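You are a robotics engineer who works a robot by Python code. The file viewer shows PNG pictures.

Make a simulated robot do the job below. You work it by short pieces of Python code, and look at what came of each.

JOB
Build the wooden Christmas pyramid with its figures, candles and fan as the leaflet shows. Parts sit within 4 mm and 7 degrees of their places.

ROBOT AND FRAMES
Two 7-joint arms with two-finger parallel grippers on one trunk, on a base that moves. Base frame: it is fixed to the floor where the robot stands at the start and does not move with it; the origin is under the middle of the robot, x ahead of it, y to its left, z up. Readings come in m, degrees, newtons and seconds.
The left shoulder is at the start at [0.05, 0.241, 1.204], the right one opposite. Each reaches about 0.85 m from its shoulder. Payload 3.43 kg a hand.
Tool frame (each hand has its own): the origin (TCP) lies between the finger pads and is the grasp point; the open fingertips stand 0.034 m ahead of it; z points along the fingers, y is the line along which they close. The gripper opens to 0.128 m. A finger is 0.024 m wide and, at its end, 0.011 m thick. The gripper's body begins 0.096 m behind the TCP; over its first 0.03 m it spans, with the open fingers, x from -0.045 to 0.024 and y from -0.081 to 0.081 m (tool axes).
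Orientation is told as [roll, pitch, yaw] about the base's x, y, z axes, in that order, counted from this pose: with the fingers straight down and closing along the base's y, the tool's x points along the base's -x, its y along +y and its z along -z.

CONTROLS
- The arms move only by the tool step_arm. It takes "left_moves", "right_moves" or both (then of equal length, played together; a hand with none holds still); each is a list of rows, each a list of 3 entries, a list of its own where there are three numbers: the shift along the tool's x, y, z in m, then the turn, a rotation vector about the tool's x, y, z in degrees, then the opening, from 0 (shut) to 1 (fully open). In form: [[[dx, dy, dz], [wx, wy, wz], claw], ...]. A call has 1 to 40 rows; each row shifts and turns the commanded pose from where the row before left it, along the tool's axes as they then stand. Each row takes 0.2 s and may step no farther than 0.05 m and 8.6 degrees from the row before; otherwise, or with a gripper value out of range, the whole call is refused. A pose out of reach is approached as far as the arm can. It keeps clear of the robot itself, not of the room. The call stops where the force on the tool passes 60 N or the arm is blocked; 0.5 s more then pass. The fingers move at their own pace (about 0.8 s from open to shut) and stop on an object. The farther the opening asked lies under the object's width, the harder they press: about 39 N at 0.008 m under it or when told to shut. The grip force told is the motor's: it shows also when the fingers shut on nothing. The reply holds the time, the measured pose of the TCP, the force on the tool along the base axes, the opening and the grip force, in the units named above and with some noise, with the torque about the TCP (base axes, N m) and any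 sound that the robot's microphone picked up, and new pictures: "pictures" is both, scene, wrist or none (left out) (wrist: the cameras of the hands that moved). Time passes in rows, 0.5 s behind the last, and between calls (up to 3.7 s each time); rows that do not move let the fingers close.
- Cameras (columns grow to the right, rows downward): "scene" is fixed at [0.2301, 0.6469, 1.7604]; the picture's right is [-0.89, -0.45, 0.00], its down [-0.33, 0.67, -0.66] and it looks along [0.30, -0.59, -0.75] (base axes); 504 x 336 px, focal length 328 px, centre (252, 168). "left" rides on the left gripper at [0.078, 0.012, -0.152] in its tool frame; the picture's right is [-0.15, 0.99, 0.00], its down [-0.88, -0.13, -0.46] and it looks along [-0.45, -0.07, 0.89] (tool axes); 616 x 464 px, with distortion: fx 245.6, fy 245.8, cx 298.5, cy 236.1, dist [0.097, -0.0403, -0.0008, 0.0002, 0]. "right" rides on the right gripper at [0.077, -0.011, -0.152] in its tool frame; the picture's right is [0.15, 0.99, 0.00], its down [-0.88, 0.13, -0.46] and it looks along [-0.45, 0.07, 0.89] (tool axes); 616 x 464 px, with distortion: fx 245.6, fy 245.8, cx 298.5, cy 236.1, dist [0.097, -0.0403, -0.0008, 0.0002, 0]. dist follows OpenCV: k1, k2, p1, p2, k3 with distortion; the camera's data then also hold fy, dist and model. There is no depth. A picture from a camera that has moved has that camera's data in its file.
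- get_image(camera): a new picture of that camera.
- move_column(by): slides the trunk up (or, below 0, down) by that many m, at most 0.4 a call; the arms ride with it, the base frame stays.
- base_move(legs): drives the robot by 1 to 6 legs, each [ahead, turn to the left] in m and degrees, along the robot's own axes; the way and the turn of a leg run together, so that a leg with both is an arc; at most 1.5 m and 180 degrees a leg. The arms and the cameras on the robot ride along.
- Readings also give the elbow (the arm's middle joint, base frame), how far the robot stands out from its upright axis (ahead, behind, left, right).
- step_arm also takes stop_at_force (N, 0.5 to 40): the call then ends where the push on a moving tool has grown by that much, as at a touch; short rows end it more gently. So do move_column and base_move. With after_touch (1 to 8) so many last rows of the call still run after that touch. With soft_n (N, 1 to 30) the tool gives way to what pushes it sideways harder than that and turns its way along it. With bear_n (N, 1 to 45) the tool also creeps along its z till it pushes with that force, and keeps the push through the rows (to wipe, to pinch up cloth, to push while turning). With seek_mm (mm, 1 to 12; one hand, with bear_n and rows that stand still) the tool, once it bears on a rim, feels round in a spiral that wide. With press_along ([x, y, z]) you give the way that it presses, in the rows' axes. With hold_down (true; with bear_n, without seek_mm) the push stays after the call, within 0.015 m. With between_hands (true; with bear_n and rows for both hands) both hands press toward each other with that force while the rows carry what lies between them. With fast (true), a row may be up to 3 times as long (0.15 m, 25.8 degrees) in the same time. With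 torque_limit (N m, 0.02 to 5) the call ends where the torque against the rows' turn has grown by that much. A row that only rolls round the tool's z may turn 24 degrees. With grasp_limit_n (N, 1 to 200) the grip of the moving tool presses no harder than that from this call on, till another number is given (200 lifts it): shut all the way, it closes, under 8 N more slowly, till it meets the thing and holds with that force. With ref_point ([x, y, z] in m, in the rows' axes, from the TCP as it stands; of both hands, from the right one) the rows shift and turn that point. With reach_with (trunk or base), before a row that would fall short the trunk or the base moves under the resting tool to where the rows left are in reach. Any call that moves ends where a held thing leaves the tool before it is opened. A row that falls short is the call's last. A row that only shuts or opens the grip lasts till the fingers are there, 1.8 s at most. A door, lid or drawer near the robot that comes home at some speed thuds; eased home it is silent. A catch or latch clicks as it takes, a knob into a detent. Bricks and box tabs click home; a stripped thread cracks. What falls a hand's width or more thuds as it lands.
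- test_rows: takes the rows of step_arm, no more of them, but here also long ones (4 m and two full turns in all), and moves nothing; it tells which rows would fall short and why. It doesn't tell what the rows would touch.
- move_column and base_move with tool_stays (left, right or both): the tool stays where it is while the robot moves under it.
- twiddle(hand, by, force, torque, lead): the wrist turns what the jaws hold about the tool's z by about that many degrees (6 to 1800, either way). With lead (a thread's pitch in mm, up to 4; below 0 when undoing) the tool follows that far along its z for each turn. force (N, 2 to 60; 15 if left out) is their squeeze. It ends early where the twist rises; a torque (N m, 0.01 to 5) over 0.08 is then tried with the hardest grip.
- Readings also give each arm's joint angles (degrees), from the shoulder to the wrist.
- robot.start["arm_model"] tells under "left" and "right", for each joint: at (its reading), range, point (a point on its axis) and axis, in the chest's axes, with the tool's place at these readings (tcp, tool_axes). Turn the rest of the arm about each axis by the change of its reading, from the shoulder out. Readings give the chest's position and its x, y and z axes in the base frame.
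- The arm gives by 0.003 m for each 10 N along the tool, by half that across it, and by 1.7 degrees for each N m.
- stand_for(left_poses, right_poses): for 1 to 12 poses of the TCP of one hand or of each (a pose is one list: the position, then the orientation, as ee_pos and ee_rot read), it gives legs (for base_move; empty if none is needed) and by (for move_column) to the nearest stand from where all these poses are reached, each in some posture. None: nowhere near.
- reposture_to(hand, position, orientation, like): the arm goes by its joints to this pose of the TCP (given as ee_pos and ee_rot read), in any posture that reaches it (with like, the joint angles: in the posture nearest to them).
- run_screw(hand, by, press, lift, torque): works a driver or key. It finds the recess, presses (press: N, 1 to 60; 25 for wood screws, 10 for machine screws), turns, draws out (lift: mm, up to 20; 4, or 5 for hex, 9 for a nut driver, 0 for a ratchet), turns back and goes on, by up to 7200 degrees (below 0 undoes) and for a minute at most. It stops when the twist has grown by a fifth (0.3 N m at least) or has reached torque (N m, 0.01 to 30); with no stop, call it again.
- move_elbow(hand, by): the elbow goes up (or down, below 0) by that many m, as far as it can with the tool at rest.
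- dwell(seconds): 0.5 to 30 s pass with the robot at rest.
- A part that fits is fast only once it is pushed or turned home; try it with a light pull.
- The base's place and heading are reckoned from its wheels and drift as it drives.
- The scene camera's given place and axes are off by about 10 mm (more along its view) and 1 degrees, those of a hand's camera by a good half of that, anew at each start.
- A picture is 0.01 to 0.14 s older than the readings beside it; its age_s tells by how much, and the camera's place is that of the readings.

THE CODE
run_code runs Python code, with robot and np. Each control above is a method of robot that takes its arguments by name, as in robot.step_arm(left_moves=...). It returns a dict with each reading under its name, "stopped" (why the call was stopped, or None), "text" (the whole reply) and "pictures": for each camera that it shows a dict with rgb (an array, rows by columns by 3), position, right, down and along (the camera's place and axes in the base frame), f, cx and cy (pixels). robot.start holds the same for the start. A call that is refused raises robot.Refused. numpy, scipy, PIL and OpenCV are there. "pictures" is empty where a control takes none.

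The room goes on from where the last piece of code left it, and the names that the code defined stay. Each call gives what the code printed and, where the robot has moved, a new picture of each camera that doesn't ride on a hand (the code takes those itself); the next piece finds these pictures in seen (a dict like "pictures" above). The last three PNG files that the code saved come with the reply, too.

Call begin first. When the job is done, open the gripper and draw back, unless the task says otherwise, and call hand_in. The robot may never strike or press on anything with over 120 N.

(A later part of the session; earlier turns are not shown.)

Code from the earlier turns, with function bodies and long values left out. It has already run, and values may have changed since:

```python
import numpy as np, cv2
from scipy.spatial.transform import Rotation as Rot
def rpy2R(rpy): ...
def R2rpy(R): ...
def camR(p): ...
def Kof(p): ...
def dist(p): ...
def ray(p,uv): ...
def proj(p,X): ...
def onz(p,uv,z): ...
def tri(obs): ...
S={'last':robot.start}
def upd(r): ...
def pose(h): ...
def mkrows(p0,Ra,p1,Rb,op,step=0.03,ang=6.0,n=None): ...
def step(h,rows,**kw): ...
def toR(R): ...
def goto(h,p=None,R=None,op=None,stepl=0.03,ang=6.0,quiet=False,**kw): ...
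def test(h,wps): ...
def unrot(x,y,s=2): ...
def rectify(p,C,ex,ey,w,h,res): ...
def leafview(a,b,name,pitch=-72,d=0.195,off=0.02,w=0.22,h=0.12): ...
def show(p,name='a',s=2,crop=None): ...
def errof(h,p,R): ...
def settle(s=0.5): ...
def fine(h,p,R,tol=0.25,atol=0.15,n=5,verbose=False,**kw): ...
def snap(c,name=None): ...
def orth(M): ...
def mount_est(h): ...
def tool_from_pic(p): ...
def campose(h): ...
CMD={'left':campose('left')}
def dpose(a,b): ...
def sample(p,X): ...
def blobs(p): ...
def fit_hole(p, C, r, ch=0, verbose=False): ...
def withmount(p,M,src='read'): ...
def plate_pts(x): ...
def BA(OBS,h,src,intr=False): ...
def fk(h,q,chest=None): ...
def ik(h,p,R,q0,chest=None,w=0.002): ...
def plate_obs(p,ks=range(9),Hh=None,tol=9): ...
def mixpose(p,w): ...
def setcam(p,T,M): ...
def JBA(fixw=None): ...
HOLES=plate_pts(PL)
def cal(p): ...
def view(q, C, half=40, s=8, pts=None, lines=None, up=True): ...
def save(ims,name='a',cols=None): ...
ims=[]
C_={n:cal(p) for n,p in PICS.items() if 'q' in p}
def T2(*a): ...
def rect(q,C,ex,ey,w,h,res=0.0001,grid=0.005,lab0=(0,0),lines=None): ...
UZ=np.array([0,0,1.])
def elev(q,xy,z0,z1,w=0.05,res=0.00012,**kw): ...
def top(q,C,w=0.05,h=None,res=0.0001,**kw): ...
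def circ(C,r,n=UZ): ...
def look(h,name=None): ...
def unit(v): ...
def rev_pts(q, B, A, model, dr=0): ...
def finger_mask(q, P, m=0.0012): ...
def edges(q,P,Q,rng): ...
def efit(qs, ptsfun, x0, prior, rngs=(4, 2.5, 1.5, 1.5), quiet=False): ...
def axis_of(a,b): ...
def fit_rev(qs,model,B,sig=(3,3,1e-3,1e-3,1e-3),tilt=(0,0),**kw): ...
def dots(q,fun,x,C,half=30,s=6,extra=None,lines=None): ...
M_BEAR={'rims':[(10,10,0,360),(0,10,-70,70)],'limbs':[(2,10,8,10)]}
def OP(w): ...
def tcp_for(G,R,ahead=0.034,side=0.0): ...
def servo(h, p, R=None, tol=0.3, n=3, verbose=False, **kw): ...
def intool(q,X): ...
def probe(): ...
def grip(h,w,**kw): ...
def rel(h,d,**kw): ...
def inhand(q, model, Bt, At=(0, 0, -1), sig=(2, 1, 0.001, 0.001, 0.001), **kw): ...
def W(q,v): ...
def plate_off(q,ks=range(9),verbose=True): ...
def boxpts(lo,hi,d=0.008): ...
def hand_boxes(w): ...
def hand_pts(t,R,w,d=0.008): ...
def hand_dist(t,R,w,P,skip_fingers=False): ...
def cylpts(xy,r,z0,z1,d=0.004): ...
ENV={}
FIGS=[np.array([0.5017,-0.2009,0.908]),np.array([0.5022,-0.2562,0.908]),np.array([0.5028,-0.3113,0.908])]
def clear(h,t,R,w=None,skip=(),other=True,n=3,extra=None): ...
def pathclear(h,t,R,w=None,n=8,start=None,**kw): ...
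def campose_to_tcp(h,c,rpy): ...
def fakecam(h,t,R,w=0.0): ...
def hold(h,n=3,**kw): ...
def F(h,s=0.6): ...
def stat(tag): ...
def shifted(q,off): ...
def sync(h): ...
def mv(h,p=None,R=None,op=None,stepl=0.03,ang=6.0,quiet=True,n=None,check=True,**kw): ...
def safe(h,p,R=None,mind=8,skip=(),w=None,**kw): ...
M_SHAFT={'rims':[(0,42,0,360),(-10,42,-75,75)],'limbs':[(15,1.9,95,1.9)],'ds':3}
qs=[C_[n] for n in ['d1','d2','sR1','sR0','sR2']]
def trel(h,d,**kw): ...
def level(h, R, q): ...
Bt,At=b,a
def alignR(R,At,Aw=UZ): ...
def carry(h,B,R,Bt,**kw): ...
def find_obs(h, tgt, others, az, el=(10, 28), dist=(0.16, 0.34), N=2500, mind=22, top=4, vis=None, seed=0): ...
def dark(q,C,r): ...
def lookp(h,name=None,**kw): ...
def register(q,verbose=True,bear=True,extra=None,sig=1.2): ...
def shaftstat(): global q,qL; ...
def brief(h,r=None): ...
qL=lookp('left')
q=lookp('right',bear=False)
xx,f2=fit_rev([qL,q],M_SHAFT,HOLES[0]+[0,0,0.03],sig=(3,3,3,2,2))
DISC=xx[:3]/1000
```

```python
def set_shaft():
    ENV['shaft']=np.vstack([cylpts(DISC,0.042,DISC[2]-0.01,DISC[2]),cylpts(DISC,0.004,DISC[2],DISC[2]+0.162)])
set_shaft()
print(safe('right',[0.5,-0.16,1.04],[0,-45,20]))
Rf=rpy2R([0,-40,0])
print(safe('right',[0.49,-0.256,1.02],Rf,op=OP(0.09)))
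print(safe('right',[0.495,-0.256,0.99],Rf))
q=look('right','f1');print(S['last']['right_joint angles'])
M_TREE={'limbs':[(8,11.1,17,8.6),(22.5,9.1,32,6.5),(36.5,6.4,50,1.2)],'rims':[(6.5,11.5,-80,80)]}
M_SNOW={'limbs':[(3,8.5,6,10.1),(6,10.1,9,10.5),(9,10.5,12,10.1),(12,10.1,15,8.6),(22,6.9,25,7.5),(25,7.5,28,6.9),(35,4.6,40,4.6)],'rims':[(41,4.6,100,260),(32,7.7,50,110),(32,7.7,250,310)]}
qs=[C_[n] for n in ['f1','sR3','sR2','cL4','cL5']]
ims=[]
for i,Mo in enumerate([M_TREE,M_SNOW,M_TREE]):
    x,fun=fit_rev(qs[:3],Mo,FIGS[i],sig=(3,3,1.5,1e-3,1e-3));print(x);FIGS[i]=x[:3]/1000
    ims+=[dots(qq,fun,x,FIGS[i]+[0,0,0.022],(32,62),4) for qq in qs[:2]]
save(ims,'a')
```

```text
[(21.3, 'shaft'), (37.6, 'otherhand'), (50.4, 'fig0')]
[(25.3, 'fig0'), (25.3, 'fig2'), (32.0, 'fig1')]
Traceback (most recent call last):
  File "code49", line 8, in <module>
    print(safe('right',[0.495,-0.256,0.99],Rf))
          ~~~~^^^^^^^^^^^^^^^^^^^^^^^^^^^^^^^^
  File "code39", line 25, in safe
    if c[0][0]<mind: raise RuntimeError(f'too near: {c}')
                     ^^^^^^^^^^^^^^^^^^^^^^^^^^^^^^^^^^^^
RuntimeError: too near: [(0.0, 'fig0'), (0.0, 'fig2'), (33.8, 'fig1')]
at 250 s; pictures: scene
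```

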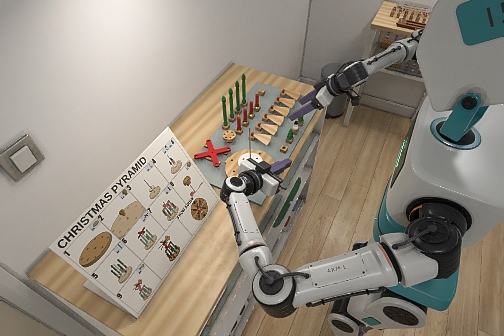

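```python
grip('right',0.034)
print(safe('right',[0.485,-0.256,0.99],Rf))
q=look('right','f1');print(S['last']['right_joint angles'])
M_TREE={'limbs':[(8,11.1,17,8.6),(22.5,9.1,32,6.5),(36.5,6.4,50,1.2)],'rims':[(6.5,11.5,-80,80)]}
M_SNOW={'limbs':[(3,8.5,6,10.1),(6,10.1,9,10.5),(9,10.5,12,10.1),(12,10.1,15,8.6),(22,6.9,25,7.5),(25,7.5,28,6.9),(35,4.6,40,4.6)],'rims':[(41,4.6,100,260),(32,7.7,50,110),(32,7.7,250,310)]}
qs=[C_[n] for n in ['f1','sR3','sR2','cL4','cL5']]
ims=[]
for i,Mo in enumerate([M_TREE,M_SNOW,M_TREE]):
    x,fun=fit_rev(qs[:3],Mo,FIGS[i],sig=(3,3,1.5,1e-3,1e-3));print(x);FIGS[i]=x[:3]/1000
    ims+=[dots(qq,fun,x,FIGS[i]+[0,0,0.022],(32,62),4) for qq in qs[:2]]
save(ims,'a')
```

```text
R pos [0.4903, -0.2575, 1.0238] rot [0.0, -39.8, 0.1] F [0.1, -0.2, -0.3] T [0.04, -0.01, 0.0] open 0.0346 grip 0.0 
Traceback (most recent call last):
  File "code50", line 3, in <module>
    print(safe('right',[0.485,-0.256,0.99],Rf))
          ~~~~^^^^^^^^^^^^^^^^^^^^^^^^^^^^^^^^
  File "code39", line 25, in safe
    if c[0][0]<mind: raise RuntimeError(f'too near: {c}')
                     ^^^^^^^^^^^^^^^^^^^^^^^^^^^^^^^^^^^^
RuntimeError: too near: [(5.8, 'fig1'), (15.1, 'fig0'), (15.4, 'fig2')]
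at 251 s; pictures: scene
```

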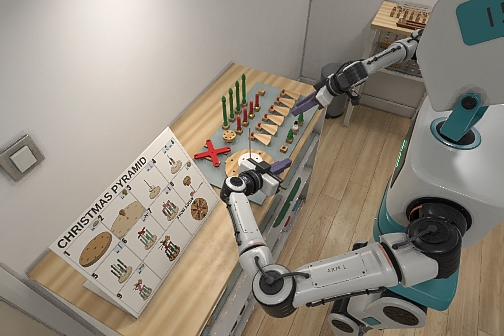

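```python
print(safe('right',[0.485,-0.256,0.99],Rf,mind=4))
q=look('right','f1');print(S['last']['right_joint angles'])
M_TREE={'limbs':[(8,11.1,17,8.6),(22.5,9.1,32,6.5),(36.5,6.4,50,1.2)],'rims':[(6.5,11.5,-80,80)]}
M_SNOW={'limbs':[(3,8.5,6,10.1),(6,10.1,9,10.5),(9,10.5,12,10.1),(12,10.1,15,8.6),(22,6.9,25,7.5),(25,7.5,28,6.9),(35,4.6,40,4.6)],'rims':[(41,4.6,100,260),(32,7.7,50,110),(32,7.7,250,310)]}
qs=[C_[n] for n in ['f1','sR3','sR2','cL4','cL5']]
ims=[]
for i,Mo in enumerate([M_TREE,M_SNOW,M_TREE]):
    x,fun=fit_rev(qs[:3],Mo,FIGS[i],sig=(3,3,1.5,1e-3,1e-3));print(x);FIGS[i]=x[:3]/1000
    ims+=[dots(qq,fun,x,FIGS[i]+[0,0,0.022],(32,62),4) for qq in qs[:2]]
save(ims,'a')
```

```text
[(5.8, 'fig1'), (15.1, 'fig0'), (15.4, 'fig2')]
[86.6, 67.1, -95.1, 131.3, 45.5, -69.7, 73.2]
   fit n=188/189 med=0.24px
[ 503.3776 -200.3062  907.9739   -0.       -0.       -0.0615]
   fit n=129/144 med=0.30px
[ 503.8689 -255.7034  907.2021   -0.       -0.        0.2271]
   fit n=186/189 med=0.31px
[ 504.3921 -310.9723  908.3204   -0.        0.       -0.0625]
at 253 s; pictures: scene, a.png
```

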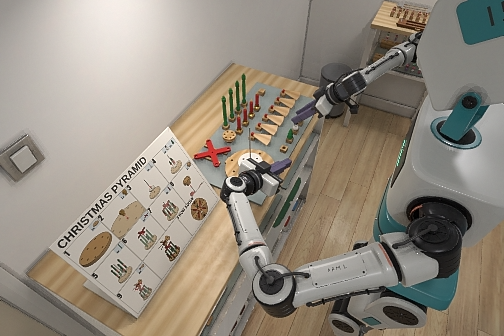

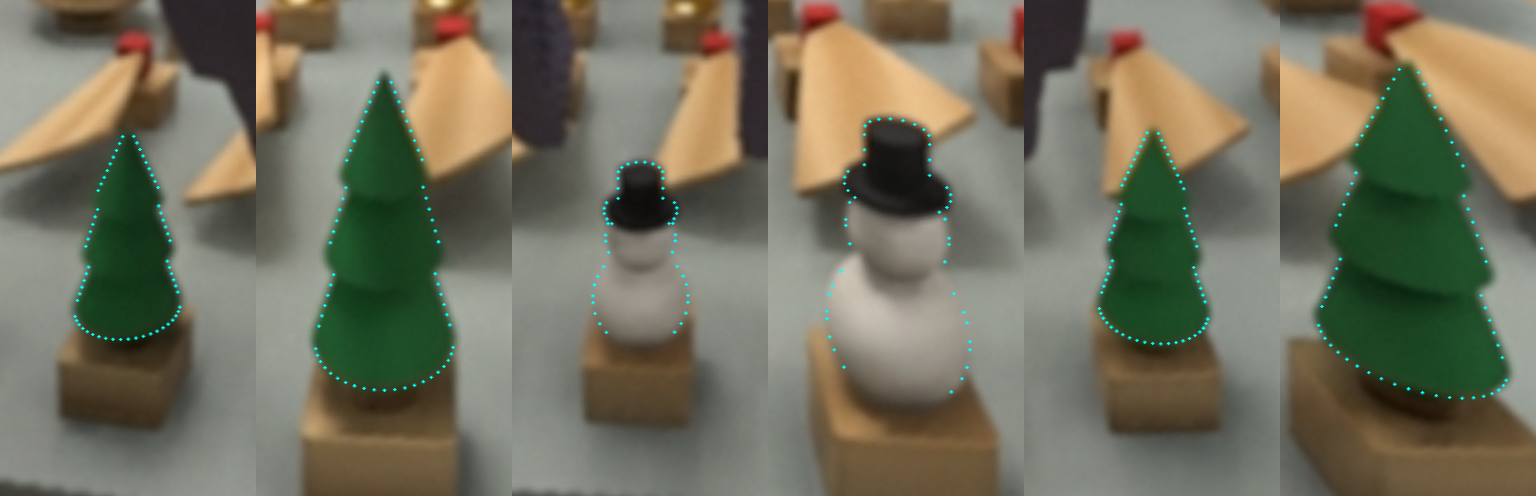

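```python
def approach(h,model,B,R,gt,gz,first=None,sig=(2.5,2.5,0.7,1e-3,1e-3),n=4,tol=(0.8,0.5,0.8)):
    R=toR(R);B=np.array(B);gt=np.array(gt)
    for i in range(n+1):
        q=look(h);x,fun=fit_rev([q],model,B,sig=sig,quiet=i>0);Bm=x[:3]/1000
        e=(intool(q,Bm+[0,0,gz])-gt);a=level(h,R,q)
        if i==0 and first is not None: e=e-q['T'][1].T@np.array(first)
        print('   err tool',np.round(e*1000,2),'rot',np.round(a,2))
        if i==0 and first is not None:
            mv(h,CMD[h][0]+CMD[h][1]@e,Rot.from_rotvec(np.radians(a)*0.7).as_matrix()@CMD[h][1]);
            r=mv(h,CMD[h][0]+np.array(first),stepl=0.006,stop_at_force=5)
            if r['stopped']: raise RuntimeError('touched')
            continue
        if (np.abs(e)*1000<np.array(tol)).all() or i==n: break
        r=mv(h,CMD[h][0]+0.8*CMD[h][1]@e,stop_at_force=5)
        if r['stopped']: raise RuntimeError('touched')
    return intool(q,Bm),q['T'][1].T@UZ,q
def liftout(h,model,Bt,At,up=(12,20),sig=(1.5,1.5,0.7,2,2)):
    for d in up:
        r=rel(h,[0,0,d],stepl=0.004,stop_at_force=10)
        if r['stopped']: raise RuntimeError('stuck')
    q=look(h);(b,a),x,fun=inhand(q,model,Bt,At,sig=sig);print('   in hand',b,'slip',x,'open',q['open'])
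    return b,a,q,dots(q,fun,x,W(q,b+0.01*a),(40,60),5)
gt=np.array([0.004,0,0.0295]);tg=FIGS[1]+[0,0,0.025]-Rf@gt
print(safe('right',tg+[0,0,0.015],Rf,mind=4))
Bt,At,q=approach('right',M_SNOW,FIGS[1],Rf,gt,0.025,first=[0,0,-0.015])
grip('right',0.0,grasp_limit_n=25);print(F('right'))
Bt,At,q,im=liftout('right',M_SNOW,Bt,At);save([im,elev(q,W(q,Bt),W(q,Bt)[2]-0.02,W(q,Bt)[2]+0.04,0.04)],'a')
```

```text
[(5.6, 'fig1'), (11.2, 'fig0'), (12.3, 'fig2')]
   fit n=46/48 med=0.17px
   err tool [ 0.28  0.18 -0.85] rot [-0.   -0.1  -0.17]
   err tool [-0.35  1.09  0.3 ] rot [ 0.03 -0.1  -0.19]
   err tool [-0.85  0.2   0.92] rot [ 0.05 -0.08 -0.13]
   err tool [-0.1   0.49 -0.26] rot [ 0.09 -0.13 -0.17]
R pos [0.4876, -0.2548, 0.9578] rot [0.0, -39.9, -0.3] F [-0.4, 0.1, 2.2] T [0.01, 0.03, 0.01] open 0.0148 grip 23.0 
[ 1.   0.3 -0.3]
   fit n=19/48 med=0.12px
   in hand [0.0197 0.0004 0.0483] slip [ 0.0864 -0.1086  0.2277  0.4233 -1.2873  0.3515] open 0.0148
at 264 s; pictures: scene, a.png
```

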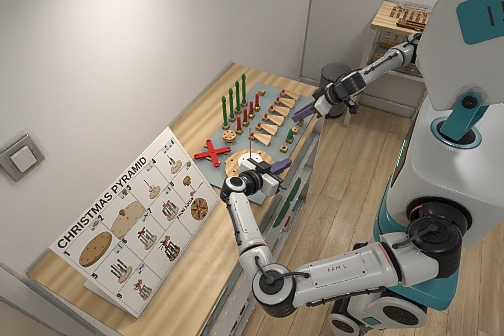

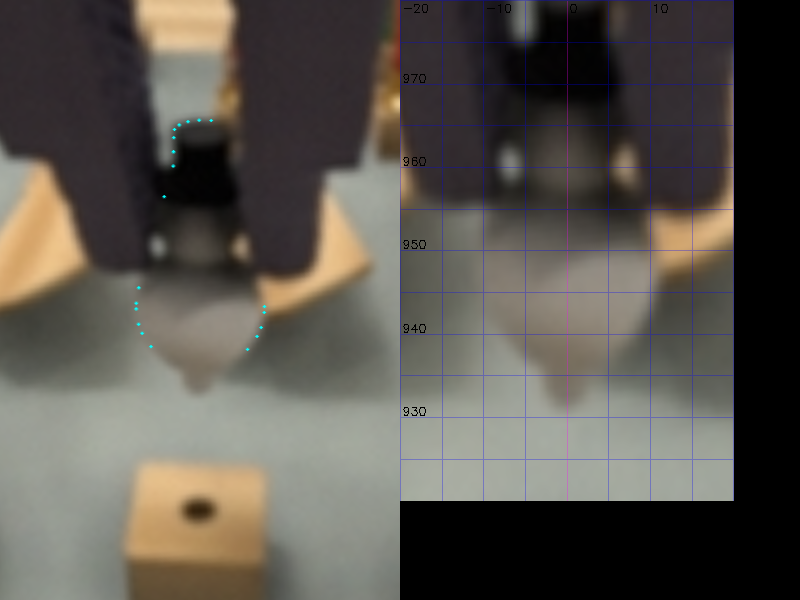

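```python
del ENV['fig1']
def disc_holes(x,r=0.027):
    A=axis_of(x[3],x[4]);e1=unit(np.cross([0,1,0],A));e2=np.cross(A,e1)
    return np.array([x[:3]/1000+r*(np.cos(a)*e1+np.sin(a)*e2) for a in np.radians(x[5]+np.array([0,120,240]))]),A
def fit_disc(qs,x0,ks=(0,1,2),sig=(1.5,1.5,0.7,1.5,1.5,3),rod=True,**kw):
    def fun(q,x):
        Hs,A=disc_holes(x);Mo=dict(M_SHAFT)
        if not rod: Mo['limbs']=[]
        L=[rev_pts(q,x[:3]/1000,A,Mo)]+[rev_pts(q,Hs[k],A,{'rims':[(0,2.75,0,360)],'ds':0.9}) for k in ks]
        return np.vstack([l[0] for l in L]),np.vstack([l[1] for l in L])
    return efit(qs,fun,x0,sig,**kw),fun
XD=np.r_[DISC*1000,0.3,1.3,0.0]
Rp=alignR(rpy2R([0,-40,50]),At)
Hs,A=disc_holes(XD)
print(carry('right',[0.503,-0.256,0.99],Rf,Bt))
print(carry('right',[0.53,-0.07,0.985],Rp,Bt))
print(carry('right',Hs[2]+[0,0,0.022],Rp,Bt,mind=6))
qL=lookp('left');q=lookp('right',bear=False)
XD,fd=fit_disc([q,qL],XD);print(XD);Hs,A=disc_holes(XD)
M_SNOWP={'limbs':[(3,8.5,6,10.1),(6,10.1,9,10.5),(9,10.5,12,10.1),(12,10.1,15,8.6),(-7,2.4,-2,2.4)],'ds':1}
x,fs=fit_rev([q,qL],M_SNOWP,W(q,Bt),sig=(2,2,2,3,3));print(x-np.r_[Hs[2]*1000,0,0,0],'pred',(W(q,Bt)-Hs[2])*1000)
both=lambda qq,_:(np.vstack([fd(qq,XD)[0],fs(qq,x)[0]]),)
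save([dots(qq,both,None,Hs[2]+[0,0,0.015],(60,60),5) for qq in (qL,q)],'a')
save([elev(qq,Hs[2],0.925,0.985,0.04,0.0001) for qq in (qL,q)],'b')
```

```text
[(30.9, 'fig0'), (33.7, 'fig2'), (53.0, 'holders')]
[(43.4, 'fig0'), (56.4, 'shaft'), (67.3, 'fig2')]
[(7.8, 'shaft'), (61.1, 'otherhand'), (61.8, 'bearing')]
   reg left [5, 6] [ 0.7196 -0.4704 -0.5571 -0.0002]
   reg right [1, 4, 5, 6, 7, 8] [-0.415   0.5954  0.0313 -0.3829]
   fit n=382/464 med=0.24px
[567.7796  -3.8527 938.3207  -0.1314   1.5038  -0.5989]
   fit n=57/68 med=0.26px
[ 0.4929 -2.0387 22.1749 -0.4841  0.566   0.4706] pred [ 0.7832 -1.8035 21.4252]
at 268 s; pictures: scene, a.png, b.png
```

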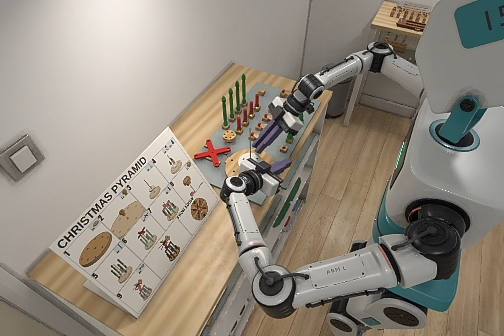

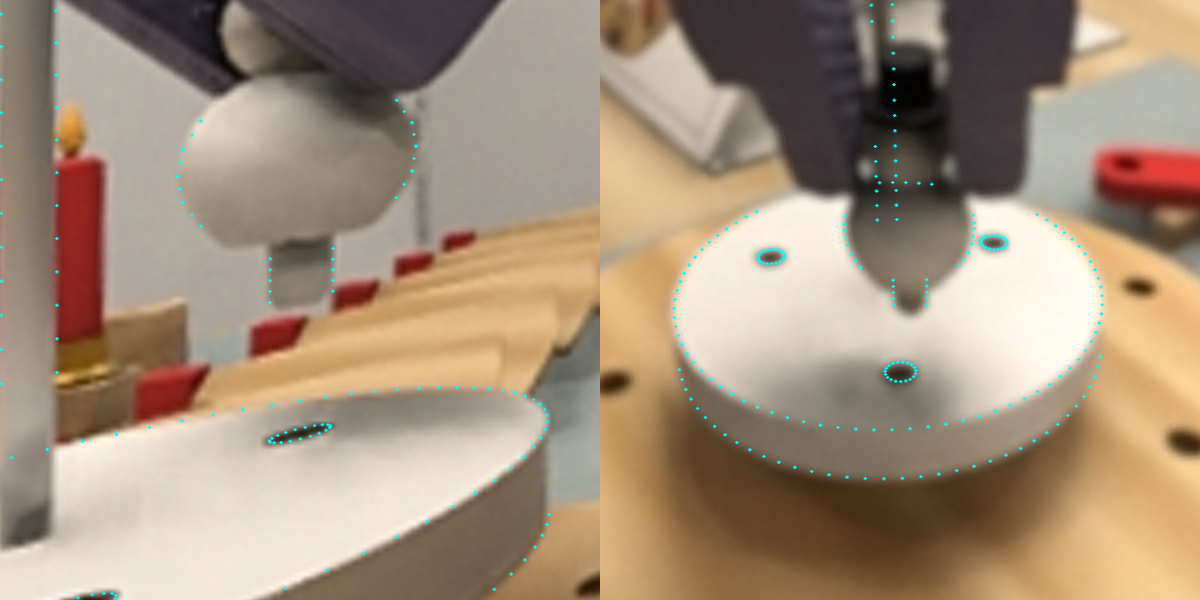

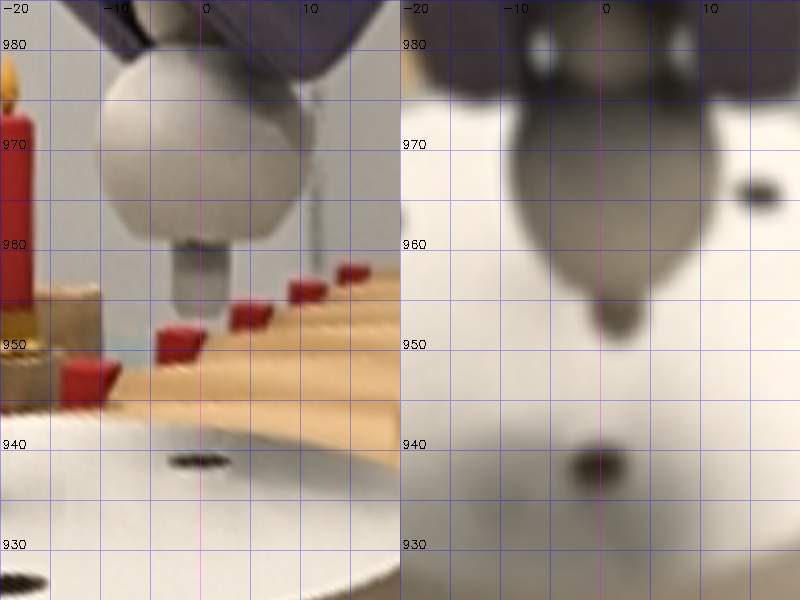

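```python
M_SNOWP['limbs'][-1]=(-6.5,2.9,-1.5,2.9)
def fit_disc(qs,x0,ks=(0,1,2),sig=(1.5,1.5,0.7,1.5,1.5,3),rod=True,**kw):
    def fun(q,x):
        Hs,A=disc_holes(x);Mo=dict(M_SHAFT)
        if not rod: Mo['limbs']=[]
        L=[rev_pts(q,x[:3]/1000,A,Mo)]+[rev_pts(q,Hs[k],A,{'rims':[(0,3.05,0,360)],'ds':0.9}) for k in ks]
        return np.vstack([l[0] for l in L]),np.vstack([l[1] for l in L])
    return efit(qs,fun,x0,sig,**kw),fun
def figstat(k,model,ks=(0,1,2),pic=False):
    global XD,q,qL,Hs,A
    qL=lookp('left',verbose=False);q=lookp('right',bear=False,verbose=False)
    XD,fd=fit_disc([q,qL],XD,ks,quiet=True);Hs,A=disc_holes(XD)
    x,fs=fit_rev([q,qL],model,W(q,Bt),sig=(1.5,1.5,1.5,3,3),quiet=True);e=x-np.r_[Hs[k]*1000,0,0,0]
    print('disc',np.round(XD,2),'fig-hole',np.round(e,2),'pred',np.round((W(q,Bt)-Hs[k])*1000,2),'F',F('right'))
    if pic: save([elev(qq,Hs[k],0.925,0.985,0.04,0.00012) for qq in (qL,q)],'b')
    return e
rel('right',[-0.5,2.0,-11.5],stepl=0.004,stop_at_force=3)
e=figstat(2,M_SNOWP)
if np.linalg.norm(e[:2])>0.5: rel('right',[-0.7*e[0],-0.7*e[1],-0.5]);e=figstat(2,M_SNOWP)
r=rel('right',[-0.4*e[0],-0.4*e[1],-5],stepl=0.001,stop_at_force=2.5,quiet=False);e=figstat(2,M_SNOWP,(0,1),True)
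```

```text
disc [567.8   -3.74 938.32  -0.18   1.43  -0.77] fig-hole [-0.46  0.58 10.53  0.78  0.58  0.39] pred [0.05 0.85 9.85] F [-0.2  0.3  0. ]
disc [567.81  -3.66 938.36  -0.21   1.45  -0.75] fig-hole [ 0.13 -0.24 10.34  0.15  0.98  0.34] pred [ 0.4  -0.09  9.7 ] F [0.7 0.5 0.7]
R pos [0.5431, -0.0382, 0.9924] rot [-2.3, -40.2, 51.4] F [0.8, -1.1, 0.8] T [-0.02, 0.01, 0.02] open 0.0148 grip 23.1 
disc [568.31  -4.03 938.37   0.54   0.86  -0.85] fig-hole [-0.35  0.27  5.76  0.64  0.36  0.35] pred [-0.01  0.26  5.28] F [ 0.  -0.6 -0.8]
at 276 s; pictures: scene, b.png
```

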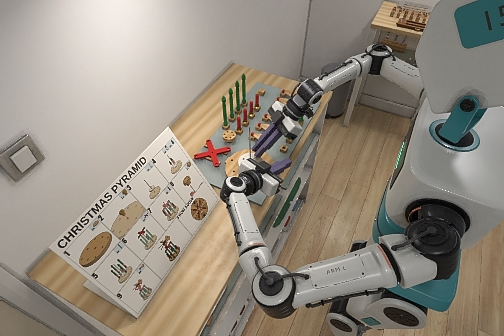

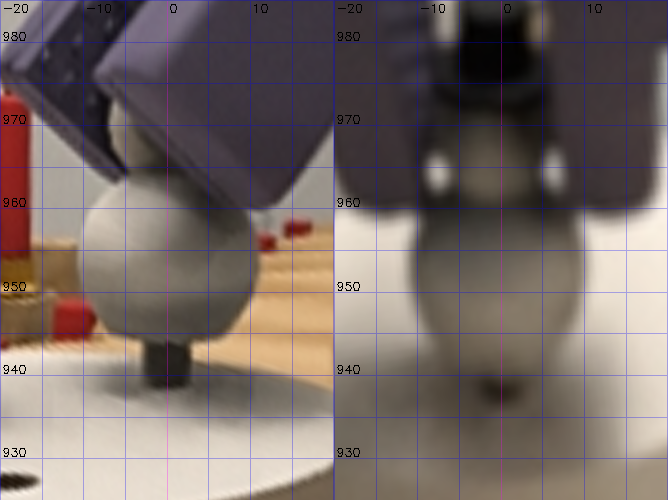

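```python
r=rel('right',[-0.2,0.2,-6.0],stepl=0.001,stop_at_force=2.5,quiet=False);e=figstat(2,M_SNOWP,(0,1),True)
if e[2]<2.0:
    grip('right',0.02);grip('right',0.034);e=figstat(2,M_SNOWP,(0,1))
    trel('right',[-8,0,-35],stepl=0.008)
    for i in range(2):
        settle(2);qL=lookp('left',verbose=False);q=lookp('right',bear=False,verbose=False)
        XD,fd=fit_disc([q,qL],XD,(0,1),quiet=True);Hs,A=disc_holes(XD)
        x,fs=fit_rev([q,qL],M_SNOW,Hs[2],sig=(1.5,1.5,1.5,3,3),quiet=True);print(XD,x-np.r_[Hs[2]*1000,0,0,0])
    save([view(qq,Hs[2]+[0,0,0.015],(60,60),4) for qq in (qL,q)],'a')
```

```text
R pos [0.542, -0.0375, 0.9861] rot [-2.3, -40.2, 51.4] F [0.1, -0.1, 0.9] T [-0.03, 0.05, 0.04] open 0.0148 grip 22.5 
disc [567.68  -3.75 938.33  -1.12   0.37  -1.92] fig-hole [ 0.56  0.46 -0.06 -1.73  0.04  0.43] pred [ 0.56  0.51 -0.89] F [ 0.   0.4 -0.1]
R pos [0.5418, -0.0372, 0.9859] rot [-2.3, -40.2, 51.4] F [0.1, -0.1, 0.3] T [0.01, 0.02, 0.0] open 0.0198 grip 0.1 
R pos [0.5418, -0.0372, 0.9859] rot [-2.3, -40.2, 51.4] F [-0.6, 0.0, -0.2] T [-0.01, 0.02, 0.01] open 0.034 grip 0.1 
disc [567.26  -4.38 938.21  -1.42  -0.6   -1.74] fig-hole [ 0.81 -0.62 -0.2  -3.78  4.38  0.41] pred [ 0.88  1.29 -0.29] F [-0.1 -0.1  0. ]
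[567.3722  -4.4044 938.3139  -1.3513  -0.5868  -1.8209] [ 0.4191  0.382   0.2657 -1.1913 -1.5323  0.291 ]
[567.5314  -4.3401 938.4035  -1.2884  -0.5003  -1.9534] [ 0.5253  0.4339  0.3014 -1.2625 -1.3025  0.2975]
at 291 s; pictures: scene, b.png, a.png
```

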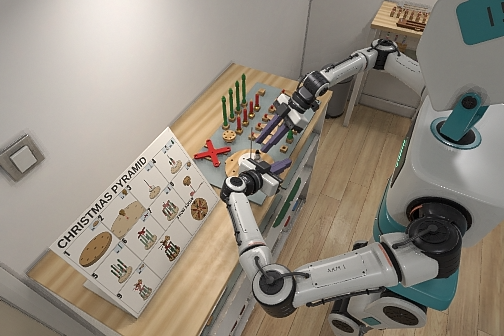

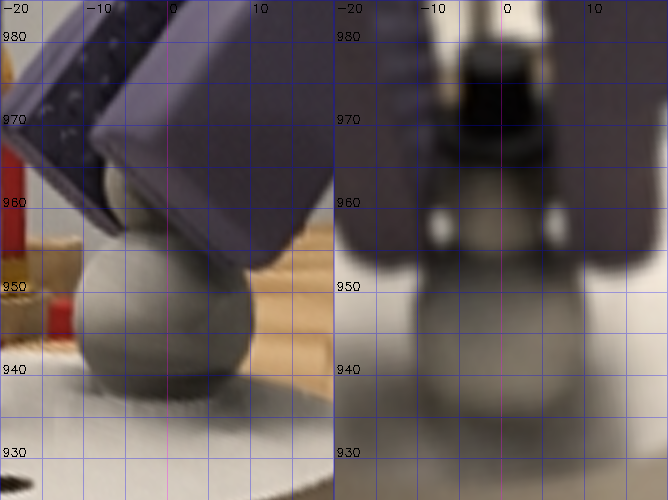

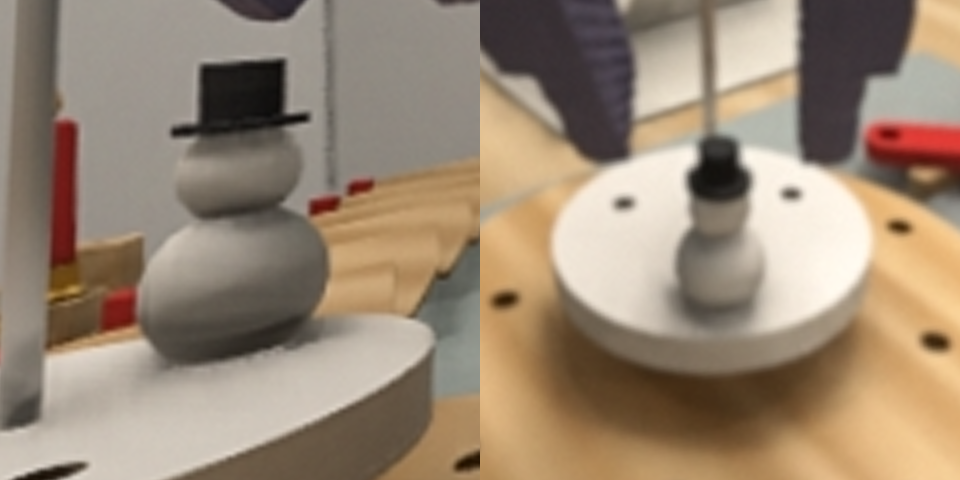

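```python
FIGON={2:M_SNOW}
def set_shaft():
    Hs,A=disc_holes(XD);D=XD[:3]/1000
    ENV['shaft']=np.vstack([cylpts(D,0.042,D[2]-0.01,D[2])]+[D+A*s+[dx,dy,0] for s in np.arange(0,0.161,0.003) for dx,dy in ((0.002,0),(-0.002,0),(0,0.002),(0,-0.002))])
    for k in FIGON: ENV[f'on{k}']=cylpts(Hs[k],0.0115,D[2],D[2]+(0.042 if k==2 else 0.054))
set_shaft()
def shaft_top(): return XD[:3]/1000+0.16*axis_of(XD[3],XD[4])
print(shaft_top())
print(safe('right',[0.50,-0.08,1.1],[0,-30,30],mind=5))
Rv=rpy2R([0,0,-20])
print(safe('right',[0.52,-0.04,1.16],[0,-10,0]))
T_=shaft_top();print(safe('right',T_+[0,0,0.034+0.012],Rv));print(S['last']['right_joint angles'])
q=lookp('right',bear=False);qL=lookp('left')
XD,fd=fit_disc([q,qL],XD,(0,1));print(XD,shaft_top())
save([dots(q,fd,XD,shaft_top()-[0,0,0.05],(60,70),5,extra=shaft_top())],'a');print(intool(q,shaft_top()))
```

```text
[ 0.5639 -0.0057  1.0984]
[(21.2, 'on2'), (30.1, 'shaft'), (45.6, 'otherhand')]
[(37.6, 'shaft'), (85.5, 'otherhand'), (103.5, 'on2')]
[(17.5, 'shaft'), (54.4, 'otherhand'), (130.0, 'on2')]
[106.9, -5.4, -84.2, 36.8, 97.0, -106.0, 64.1]
   reg right [1, 2, 3, 4, 5, 6, 7] [-0.2307 -0.2501 -0.5821 -0.6079]
   reg left [5, 6] [ 0.4322  0.4601 -1.1741 -0.025 ]
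   fit n=379/434 med=0.16px
[567.2257  -4.4612 938.2182  -1.4046  -0.6927  -1.7858] [ 0.5633 -0.0064  1.0982]
[0.0005 0.0008 0.0466]
at 296 s; pictures: scene, a.png
```

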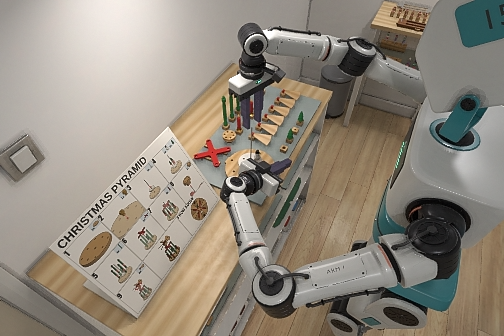

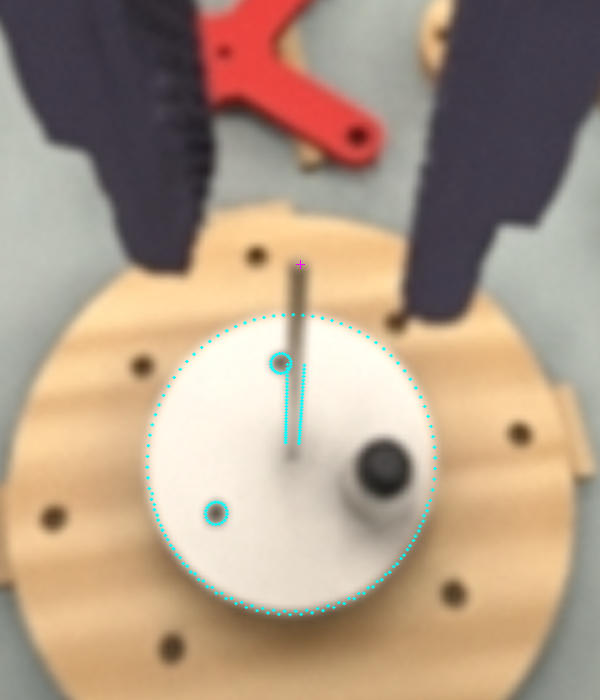

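```python
def twist_here(dyaw):
    global XD,q,qL
    q=lookp('right',bear=False,verbose=False);g=intool(q,shaft_top())
    r=trel('right',[g[0]*1000,g[1]*1000,(g[2]-0.018)*1000],stepl=0.006,stop_at_force=3,op=OP(0.016))
    if r['stopped']: raise RuntimeError('touch')
    grip('right',0.0,grasp_limit_n=15)
    d=(np.r_[HOLES[0][:2],0]-np.r_[shaft_top()[:2],0])*1000
    rel('right',d*0.8,stepl=0.001);print('F',F('right'))
    for i in range(4):
        mv('right',None,Rot.from_euler('z',dyaw/4,degrees=True).as_matrix()@CMD['right'][1],ang=4,stop_at_force=4,quiet=False)
        if S['last']['stopped']: raise RuntimeError('touch')
    settle(1);grip('right',0.01);grip('right',0.03)
    rel('right',[0,0,30],stepl=0.01)
    XD[3:5]=0;XD[:2]=HOLES[0][:2]*1000;XD[5]+=dyaw
    q=lookp('right',bear=False,verbose=False);qL=lookp('left',verbose=False)
    XD,fd=fit_disc([q,qL],XD,[k for k in range(3) if k not in FIGON],sig=(1.5,1.5,0.7,1.5,1.5,5),rngs=(6,4,2.5,1.5));print(XD);set_shaft()
    return dots(q,fd,XD,XD[:3]/1000,(50,50),5)
save([twist_here(120)],'a')
```

```text
R pos [0.5633, -0.0042, 1.1145] rot [0.0, -0.2, -20.1] F [0.5, 0.8, 1.9] T [0.07, -0.03, -0.01] open 0.0032 grip 17.2 
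F [-0.1 -0.2  0.3]
R pos [0.5664, -0.0026, 1.115] rot [-0.2, 0.1, 10.0] F [0.1, -1.3, -0.2] T [0.01, -0.01, 0.02] open 0.0032 grip 16.8 
R pos [0.5672, -0.0032, 1.1148] rot [-0.3, 0.1, 40.3] F [-0.7, 0.2, -0.5] T [-0.05, -0.01, 0.03] open 0.0032 grip 16.7 
R pos [0.5669, -0.003, 1.1147] rot [-0.5, 0.2, 70.1] F [0.1, 0.5, -0.4] T [-0.03, -0.01, 0.02] open 0.0032 grip 16.9 
R pos [0.5673, -0.0033, 1.1152] rot [-0.2, 0.4, 99.8] F [0.4, -0.7, -0.6] T [-0.04, -0.02, 0.02] open 0.0032 grip 17.2 
R pos [0.568, -0.0038, 1.1157] rot [0.0, 0.1, 100.1] F [-0.9, 0.0, 0.1] T [-0.03, -0.01, 0.0] open 0.0099 grip 0.1 
R pos [0.568, -0.0038, 1.1157] rot [0.0, 0.1, 100.1] F [0.3, 0.3, 0.6] T [0.01, 0.03, -0.03] open 0.0301 grip 0.1 
   fit n=389/434 med=0.18px
[568.5054  -4.2632 938.419    1.1569  -0.6269 113.6549]
at 314 s; pictures: scene, a.png
```

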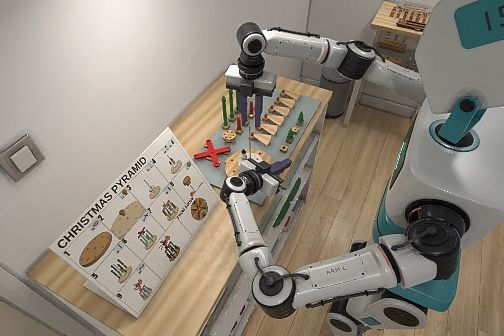

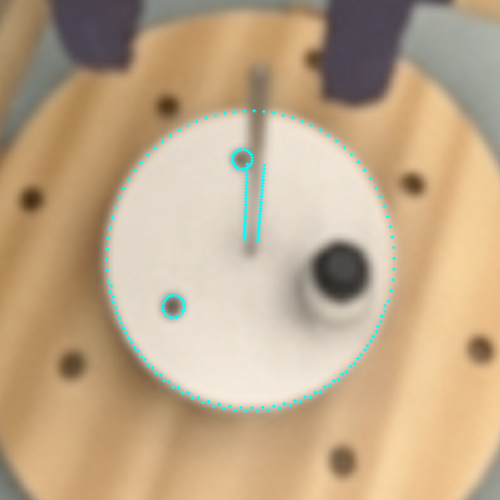

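```python
M_TREE2={'limbs':M_TREE['limbs'],'rims':M_TREE['rims']}
M_TREEP={'limbs':[(8,11.1,13,9.7),(-6.5,2.9,-1.5,2.9)],'rims':[(6.5,11.5,-80,80)],'ds':1}
def pick_tree(i):
    global Bt,At,q
    gt=np.array([0.003,0,0.0295]);tg=FIGS[i]+[0,0,0.021]-Rf@gt
    print(safe('right',tg+[0,0,0.07],Rf,op=OP(0.036)))
    print(safe('right',tg+[0,0,0.02],Rf,mind=4))
    Bt,At,q=approach('right',M_TREE,FIGS[i],Rf,gt,0.021,first=[0,0,-0.02],tol=(1,0.6,0.8))
    grip('right',0.0,grasp_limit_n=25);print(F('right'))
    b,a,q,im=liftout('right',M_TREE,Bt,At);del ENV[f'fig{i}'];Bt=b
    return [im,elev(q,W(q,Bt),W(q,Bt)[2]-0.02,W(q,Bt)[2]+0.04,0.04)]
print(safe('right',[0.51,-0.12,1.15],[0,-20,40]))
save(pick_tree(0),'a')
```

```text
[(15.6, 'shaft'), (71.2, 'otherhand'), (132.0, 'on2')]
[(29.5, 'fig0'), (75.8, 'fig2'), (81.9, 'holders')]
[(6.5, 'fig0'), (32.2, 'holders'), (51.7, 'bench')]
   fit n=63/63 med=0.20px
   err tool [-0.98  2.38 -1.42] rot [0.31 0.24 0.2 ]
   err tool [ 0.07 -1.85  1.18] rot [-0.17 -0.03  0.08]
   err tool [-0.65 -0.4   1.35] rot [-0.19 -0.02  0.05]
   err tool [-0.62  0.03 -0.09] rot [-0.13 -0.03  0.08]
R pos [0.4874, -0.2009, 0.9526] rot [0.3, -39.9, -0.2] F [-0.3, -0.2, 0.1] T [0.01, -0.03, -0.03] open 0.0211 grip 23.4 
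[ 0.1  0.  -0.8]
   fit n=54/63 med=0.10px
   in hand [0.0164 0.0001 0.0453] slip [-0.5629  0.1232 -0.1596  3.9089  0.2693 -0.3209] open 0.0211
at 330 s; pictures: scene, a.png
```

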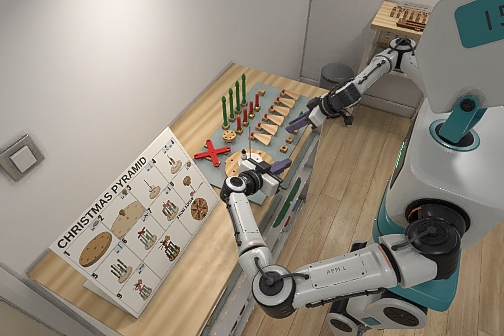

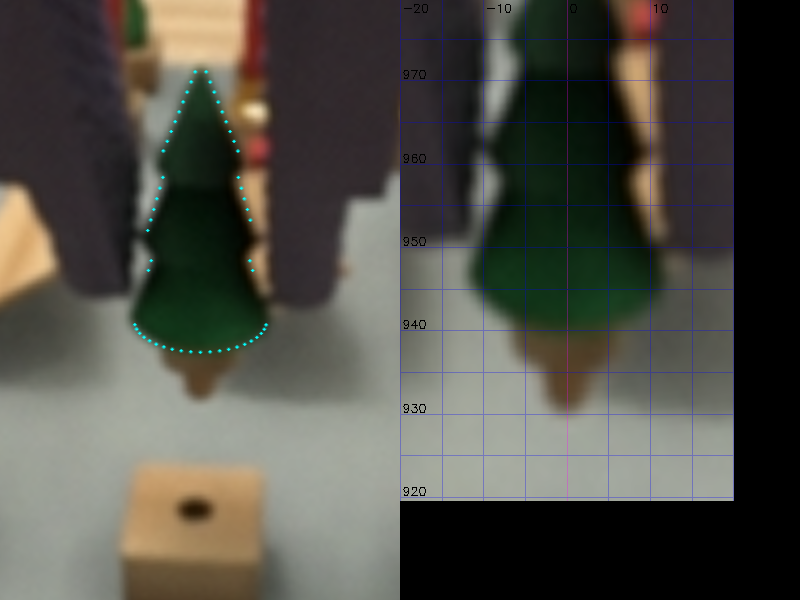

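```python
M_TREEP={'limbs':[(8,11.1,13,9.7),(0.5,6,3.5,6),(-6.5,2.9,-1.5,2.9),(38,5.8,50,1.2)],'rims':[(6.5,11.5,-80,80)],'ds':1}
def hover_fig(k,ks):
    global Bt,At,Rp
    Hs,A=disc_holes(XD);az=np.degrees(np.arctan2(*(Hs[k]-HOLES[0])[1::-1]))%360
    Rp=alignR(rpy2R([0,-40,min(az-180,52)]),At)
    B=CMD['right'][0]+CMD['right'][1]@Bt
    print(carry('right',[B[0],B[1],0.99],CMD['right'][1],Bt))
    print(carry('right',[0.525,-0.07,0.985],Rp,Bt))
    print(carry('right',Hs[k]+[0,0,0.02],Rp,Bt,mind=5))
    return figstat(k,M_TREEP,ks,True)
e=hover_fig(1,(0,1))
```

```text
[(49.1, 'holders'), (65.5, 'bl1'), (67.7, 'bl0')]
[(62.8, 'shaft'), (69.6, 'otherhand'), (74.0, 'on2')]
[(11.1, 'shaft'), (17.9, 'on2'), (55.9, 'bearing')]
disc [568.43  -4.37 938.33   1.09  -0.63 113.16] fig-hole [-1.97 -1.72 21.84  0.34 -1.01 -0.  ] pred [-0.75 -0.34 19.29] F [0.1 0.9 0.5]
at 336 s; pictures: scene, b.png
```

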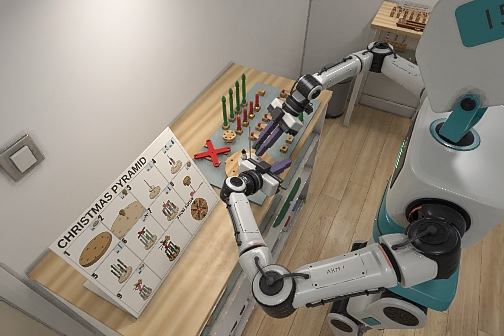

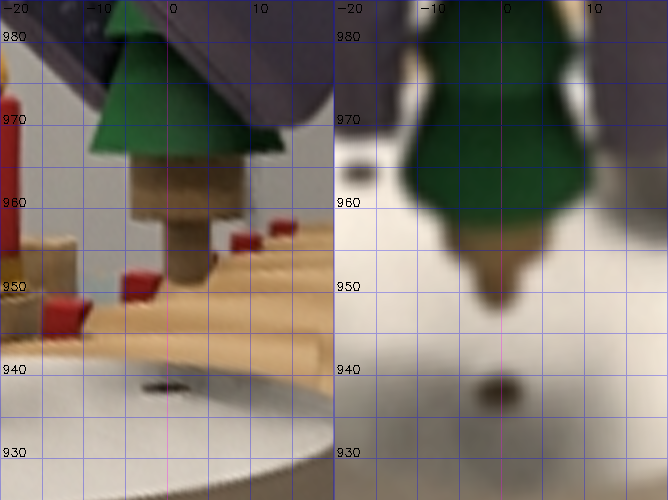

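```python
M_TREEP={'limbs':[(9,11.4,14,10.0),(1,6.8,5,6.8),(-6.5,2.9,-1.5,2.9)],'rims':[(8,11.7,-80,80),(0,6.8,-80,80)],'ds':1}
def rebase(model):
    global Bt
    x,fs=fit_rev([q,qL],model,W(q,Bt),sig=(2,2,2,3,3));Bt=intool(q,x[:3]/1000);return x
def insert_fig(k,model,ks):
    x=rebase(model);e=x[:3]-Hs[k]*1000
    rel('right',[-e[0],-e[1],10.5-e[2]],stepl=0.004,stop_at_force=3)
    e=figstat(k,model,ks)
    for i in range(2):
        if np.linalg.norm(e[:2])>0.7: rel('right',[-0.7*e[0],-0.7*e[1],-0.3]);e=figstat(k,model,ks)
    ks2=[j for j in ks if j!=k]
    r=rel('right',[-0.4*e[0],-0.4*e[1],5.5-e[2]],stepl=0.001,stop_at_force=2.5,quiet=False);e=figstat(k,model,ks2,True)
    if e[2]>7 or r['stopped']: return False
    r=rel('right',[0,0,-e[2]],stepl=0.001,stop_at_force=2.5,quiet=False);e=figstat(k,model,ks2,True)
    return e[2]<1.5
ok=insert_fig(1,M_TREEP,(0,1));print(ok)
```

```text
fit n=133/156 med=0.12px
disc [568.39  -4.28 938.32   1.1   -0.68 113.05] fig-hole [ 0.4  -1.3  10.63  0.15  0.51 -0.02] pred [ 0.44 -1.14 10.7 ] F [-0.3  0.1 -0.1]
disc [568.37  -4.27 938.33   1.09  -0.68 113.04] fig-hole [-0.02 -0.41 10.66  0.09  0.11 -0.03] pred [ 0.   -0.23 10.59] F [ 0.2 -0.1 -0.3]
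R pos [0.544, -0.035, 0.9868] rot [-0.1, -40.0, 52.3] F [0.4, 0.2, -0.3] T [-0.01, -0.01, 0.0] open 0.0211 grip 23.4 
disc [568.31  -4.08 938.37   1.    -0.47 112.96] fig-hole [-0.04  0.32  5.21  0.01  0.21 -0.04] pred [-0.1   0.44  5.25] F [ 0.  -0.5  0.6]
R pos [0.5443, -0.0372, 0.9834] rot [-0.1, -40.0, 52.3] F [-0.8, -0.4, -0.6] T [0.05, 0.01, 0.02] open 0.0211 grip 23.4 
disc [567.81  -4.65 938.34   0.03  -1.57 113.21] fig-hole [ 0.33 -0.15  0.21  0.04  0.25  0.07] pred [0.18 0.08 0.18] F [ 0.  -0.2  1.3]
True
at 347 s; pictures: scene, b.png
```

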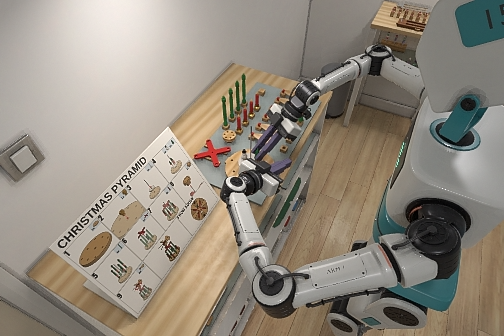

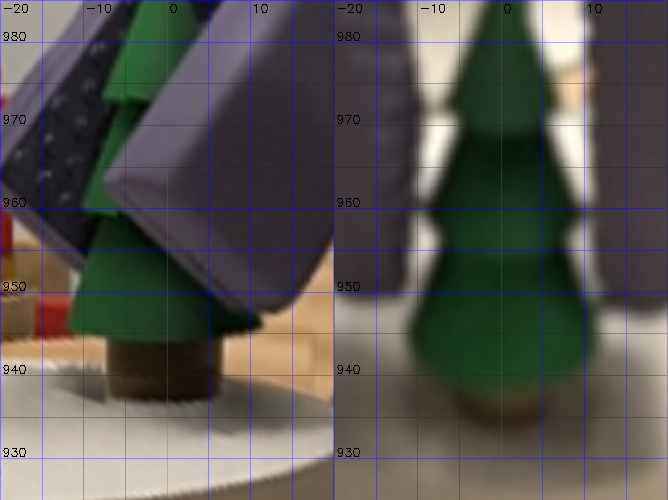

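```python
def release_fig(k,model):
    global XD,q,qL
    grip('right',0.026);grip('right',0.034)
    trel('right',[-8,0,-35],stepl=0.008);FIGON[k]=model
    qL=lookp('left',verbose=False);q=lookp('right',bear=False,verbose=False)
    XD,fd=fit_disc([q,qL],XD,[j for j in range(3) if j not in FIGON],quiet=True,sig=(1.5,1.5,0.7,1.5,1.5,3));Hs,A=disc_holes(XD)
    x,fs=fit_rev([q,qL],model,Hs[k],sig=(1.5,1.5,1.5,3,3),quiet=True);print('disc',XD,'fig',x-np.r_[Hs[k]*1000,0,0,0]);set_shaft()
    return view(q,XD[:3]/1000+[0,0,0.015],(60,60),4)
def goto_top(yaw):
    print(safe('right',[0.50,-0.08,1.1],[0,-30,30],mind=5))
    print(safe('right',[0.52,-0.04,1.16],[0,-10,0]))
    print(safe('right',shaft_top()+[0,0,0.046],[0,0,yaw]))
im=release_fig(1,M_TREEP)
goto_top(-20)
save([im,twist_here(122)],'a')
```

```text
R pos [0.5442, -0.0373, 0.9832] rot [-0.1, -40.0, 52.3] F [-0.8, -0.4, 0.7] T [0.0, -0.02, 0.01] open 0.0263 grip 0.0 
R pos [0.5442, -0.0373, 0.9832] rot [-0.1, -40.0, 52.3] F [0.0, -0.7, -1.5] T [0.06, 0.02, -0.01] open 0.0344 grip 0.1 
disc [567.7068  -4.8715 938.3438  -0.1594  -1.6882 113.5522] fig [ 0.1303  0.0601 -0.1176  0.1689 -2.064  -0.0066]
[(10.1, 'on1'), (30.0, 'shaft'), (40.9, 'on2')]
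[(39.4, 'shaft'), (85.5, 'otherhand'), (92.5, 'on1')]
[(17.8, 'shaft'), (57.6, 'otherhand'), (117.9, 'on1')]
R pos [0.567, -0.0063, 1.118] rot [0.4, -0.1, -19.9] F [0.1, 0.3, 0.0] T [0.08, -0.03, 0.04] open 0.0028 grip 16.7 
F [-0.8 -0.4  2.3]
R pos [0.5684, -0.003, 1.1194] rot [-0.1, -0.1, 10.7] F [-0.2, -0.4, 2.4] T [0.03, 0.02, 0.02] open 0.0029 grip 16.5 
R pos [0.5679, -0.0035, 1.1194] rot [-0.1, -0.1, 40.9] F [-0.6, -0.9, 1.0] T [-0.04, 0.02, -0.02] open 0.0034 grip 16.6 
R pos [0.5683, -0.0038, 1.1196] rot [-0.2, 0.0, 71.7] F [-0.1, 0.1, 0.3] T [-0.02, 0.02, -0.01] open 0.0034 grip 16.8 
R pos [0.5673, -0.0034, 1.1186] rot [-0.1, 0.2, 102.1] F [-0.9, 0.0, 0.6] T [-0.01, 0.0, 0.02] open 0.0034 grip 16.7 
R pos [0.5674, -0.0036, 1.1186] rot [-0.1, 0.2, 102.0] F [0.5, -0.2, -0.4] T [0.04, 0.02, -0.01] open 0.01 grip 0.0 
R pos [0.5674, -0.0036, 1.1186] rot [-0.1, 0.2, 102.0] F [-0.3, -0.7, 0.6] T [-0.03, -0.01, -0.01] open 0.0302 grip 0.0 
   fit n=336/392 med=0.21px
[568.4028  -3.6335 938.3445   0.7253   0.899  232.1757]
at 375 s; pictures: scene, a.png
```

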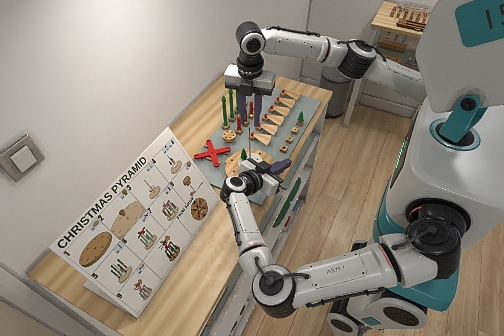

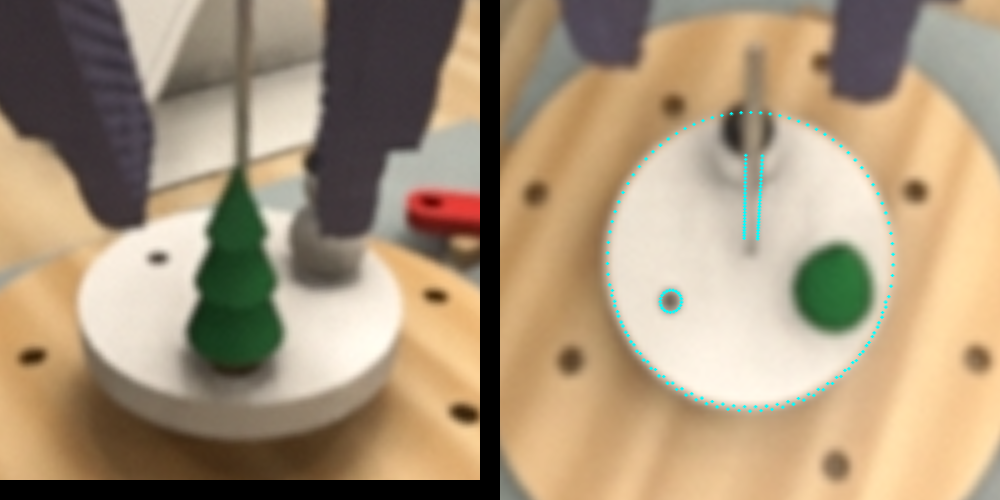

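```python
print(safe('right',[0.51,-0.12,1.15],[0,-20,40]))
ims=pick_tree(2);Bt=Bt-0.0015*At
e=hover_fig(0,(0,))
```

```text
[(19.3, 'shaft'), (73.7, 'otherhand'), (123.3, 'on1')]
[(29.9, 'fig2'), (82.3, 'holders'), (91.4, 'bl2')]
[(6.7, 'fig2'), (32.6, 'holders'), (52.1, 'bench')]
   fit n=63/63 med=0.16px
   err tool [-1.52 -0.03  1.44] rot [0.13 0.06 0.19]
   err tool [ 0.71  0.72 -1.92] rot [0.2  0.03 0.23]
   err tool [ 0.72  0.46 -0.  ] rot [0.15 0.06 0.13]
R pos [0.4887, -0.3105, 0.9536] rot [-0.2, -40.1, 0.3] F [0.7, 1.0, 0.1] T [-0.02, -0.02, 0.05] open 0.0205 grip 23.1 
[-0.1 -1.   0. ]
   fit n=53/63 med=0.12px
   in hand [0.0176 0.0004 0.0455] slip [-0.2921 -0.1015 -0.1672  4.0401 -0.8332 -0.4417] open 0.0205
[(49.9, 'holders'), (66.6, 'bl3'), (67.0, 'bl2')]
[(63.7, 'shaft'), (69.7, 'on1'), (70.7, 'otherhand')]
[(11.3, 'shaft'), (16.3, 'on1'), (18.2, 'on2')]
disc [568.37  -3.72 938.28   0.66   1.03 232.08] fig-hole [-0.62 -2.03 22.39  0.21 -1.42  0.01] pred [-0.59 -2.   20.54] F [-0.3  0.3 -0.1]
at 395 s; pictures: scene, b.png
```

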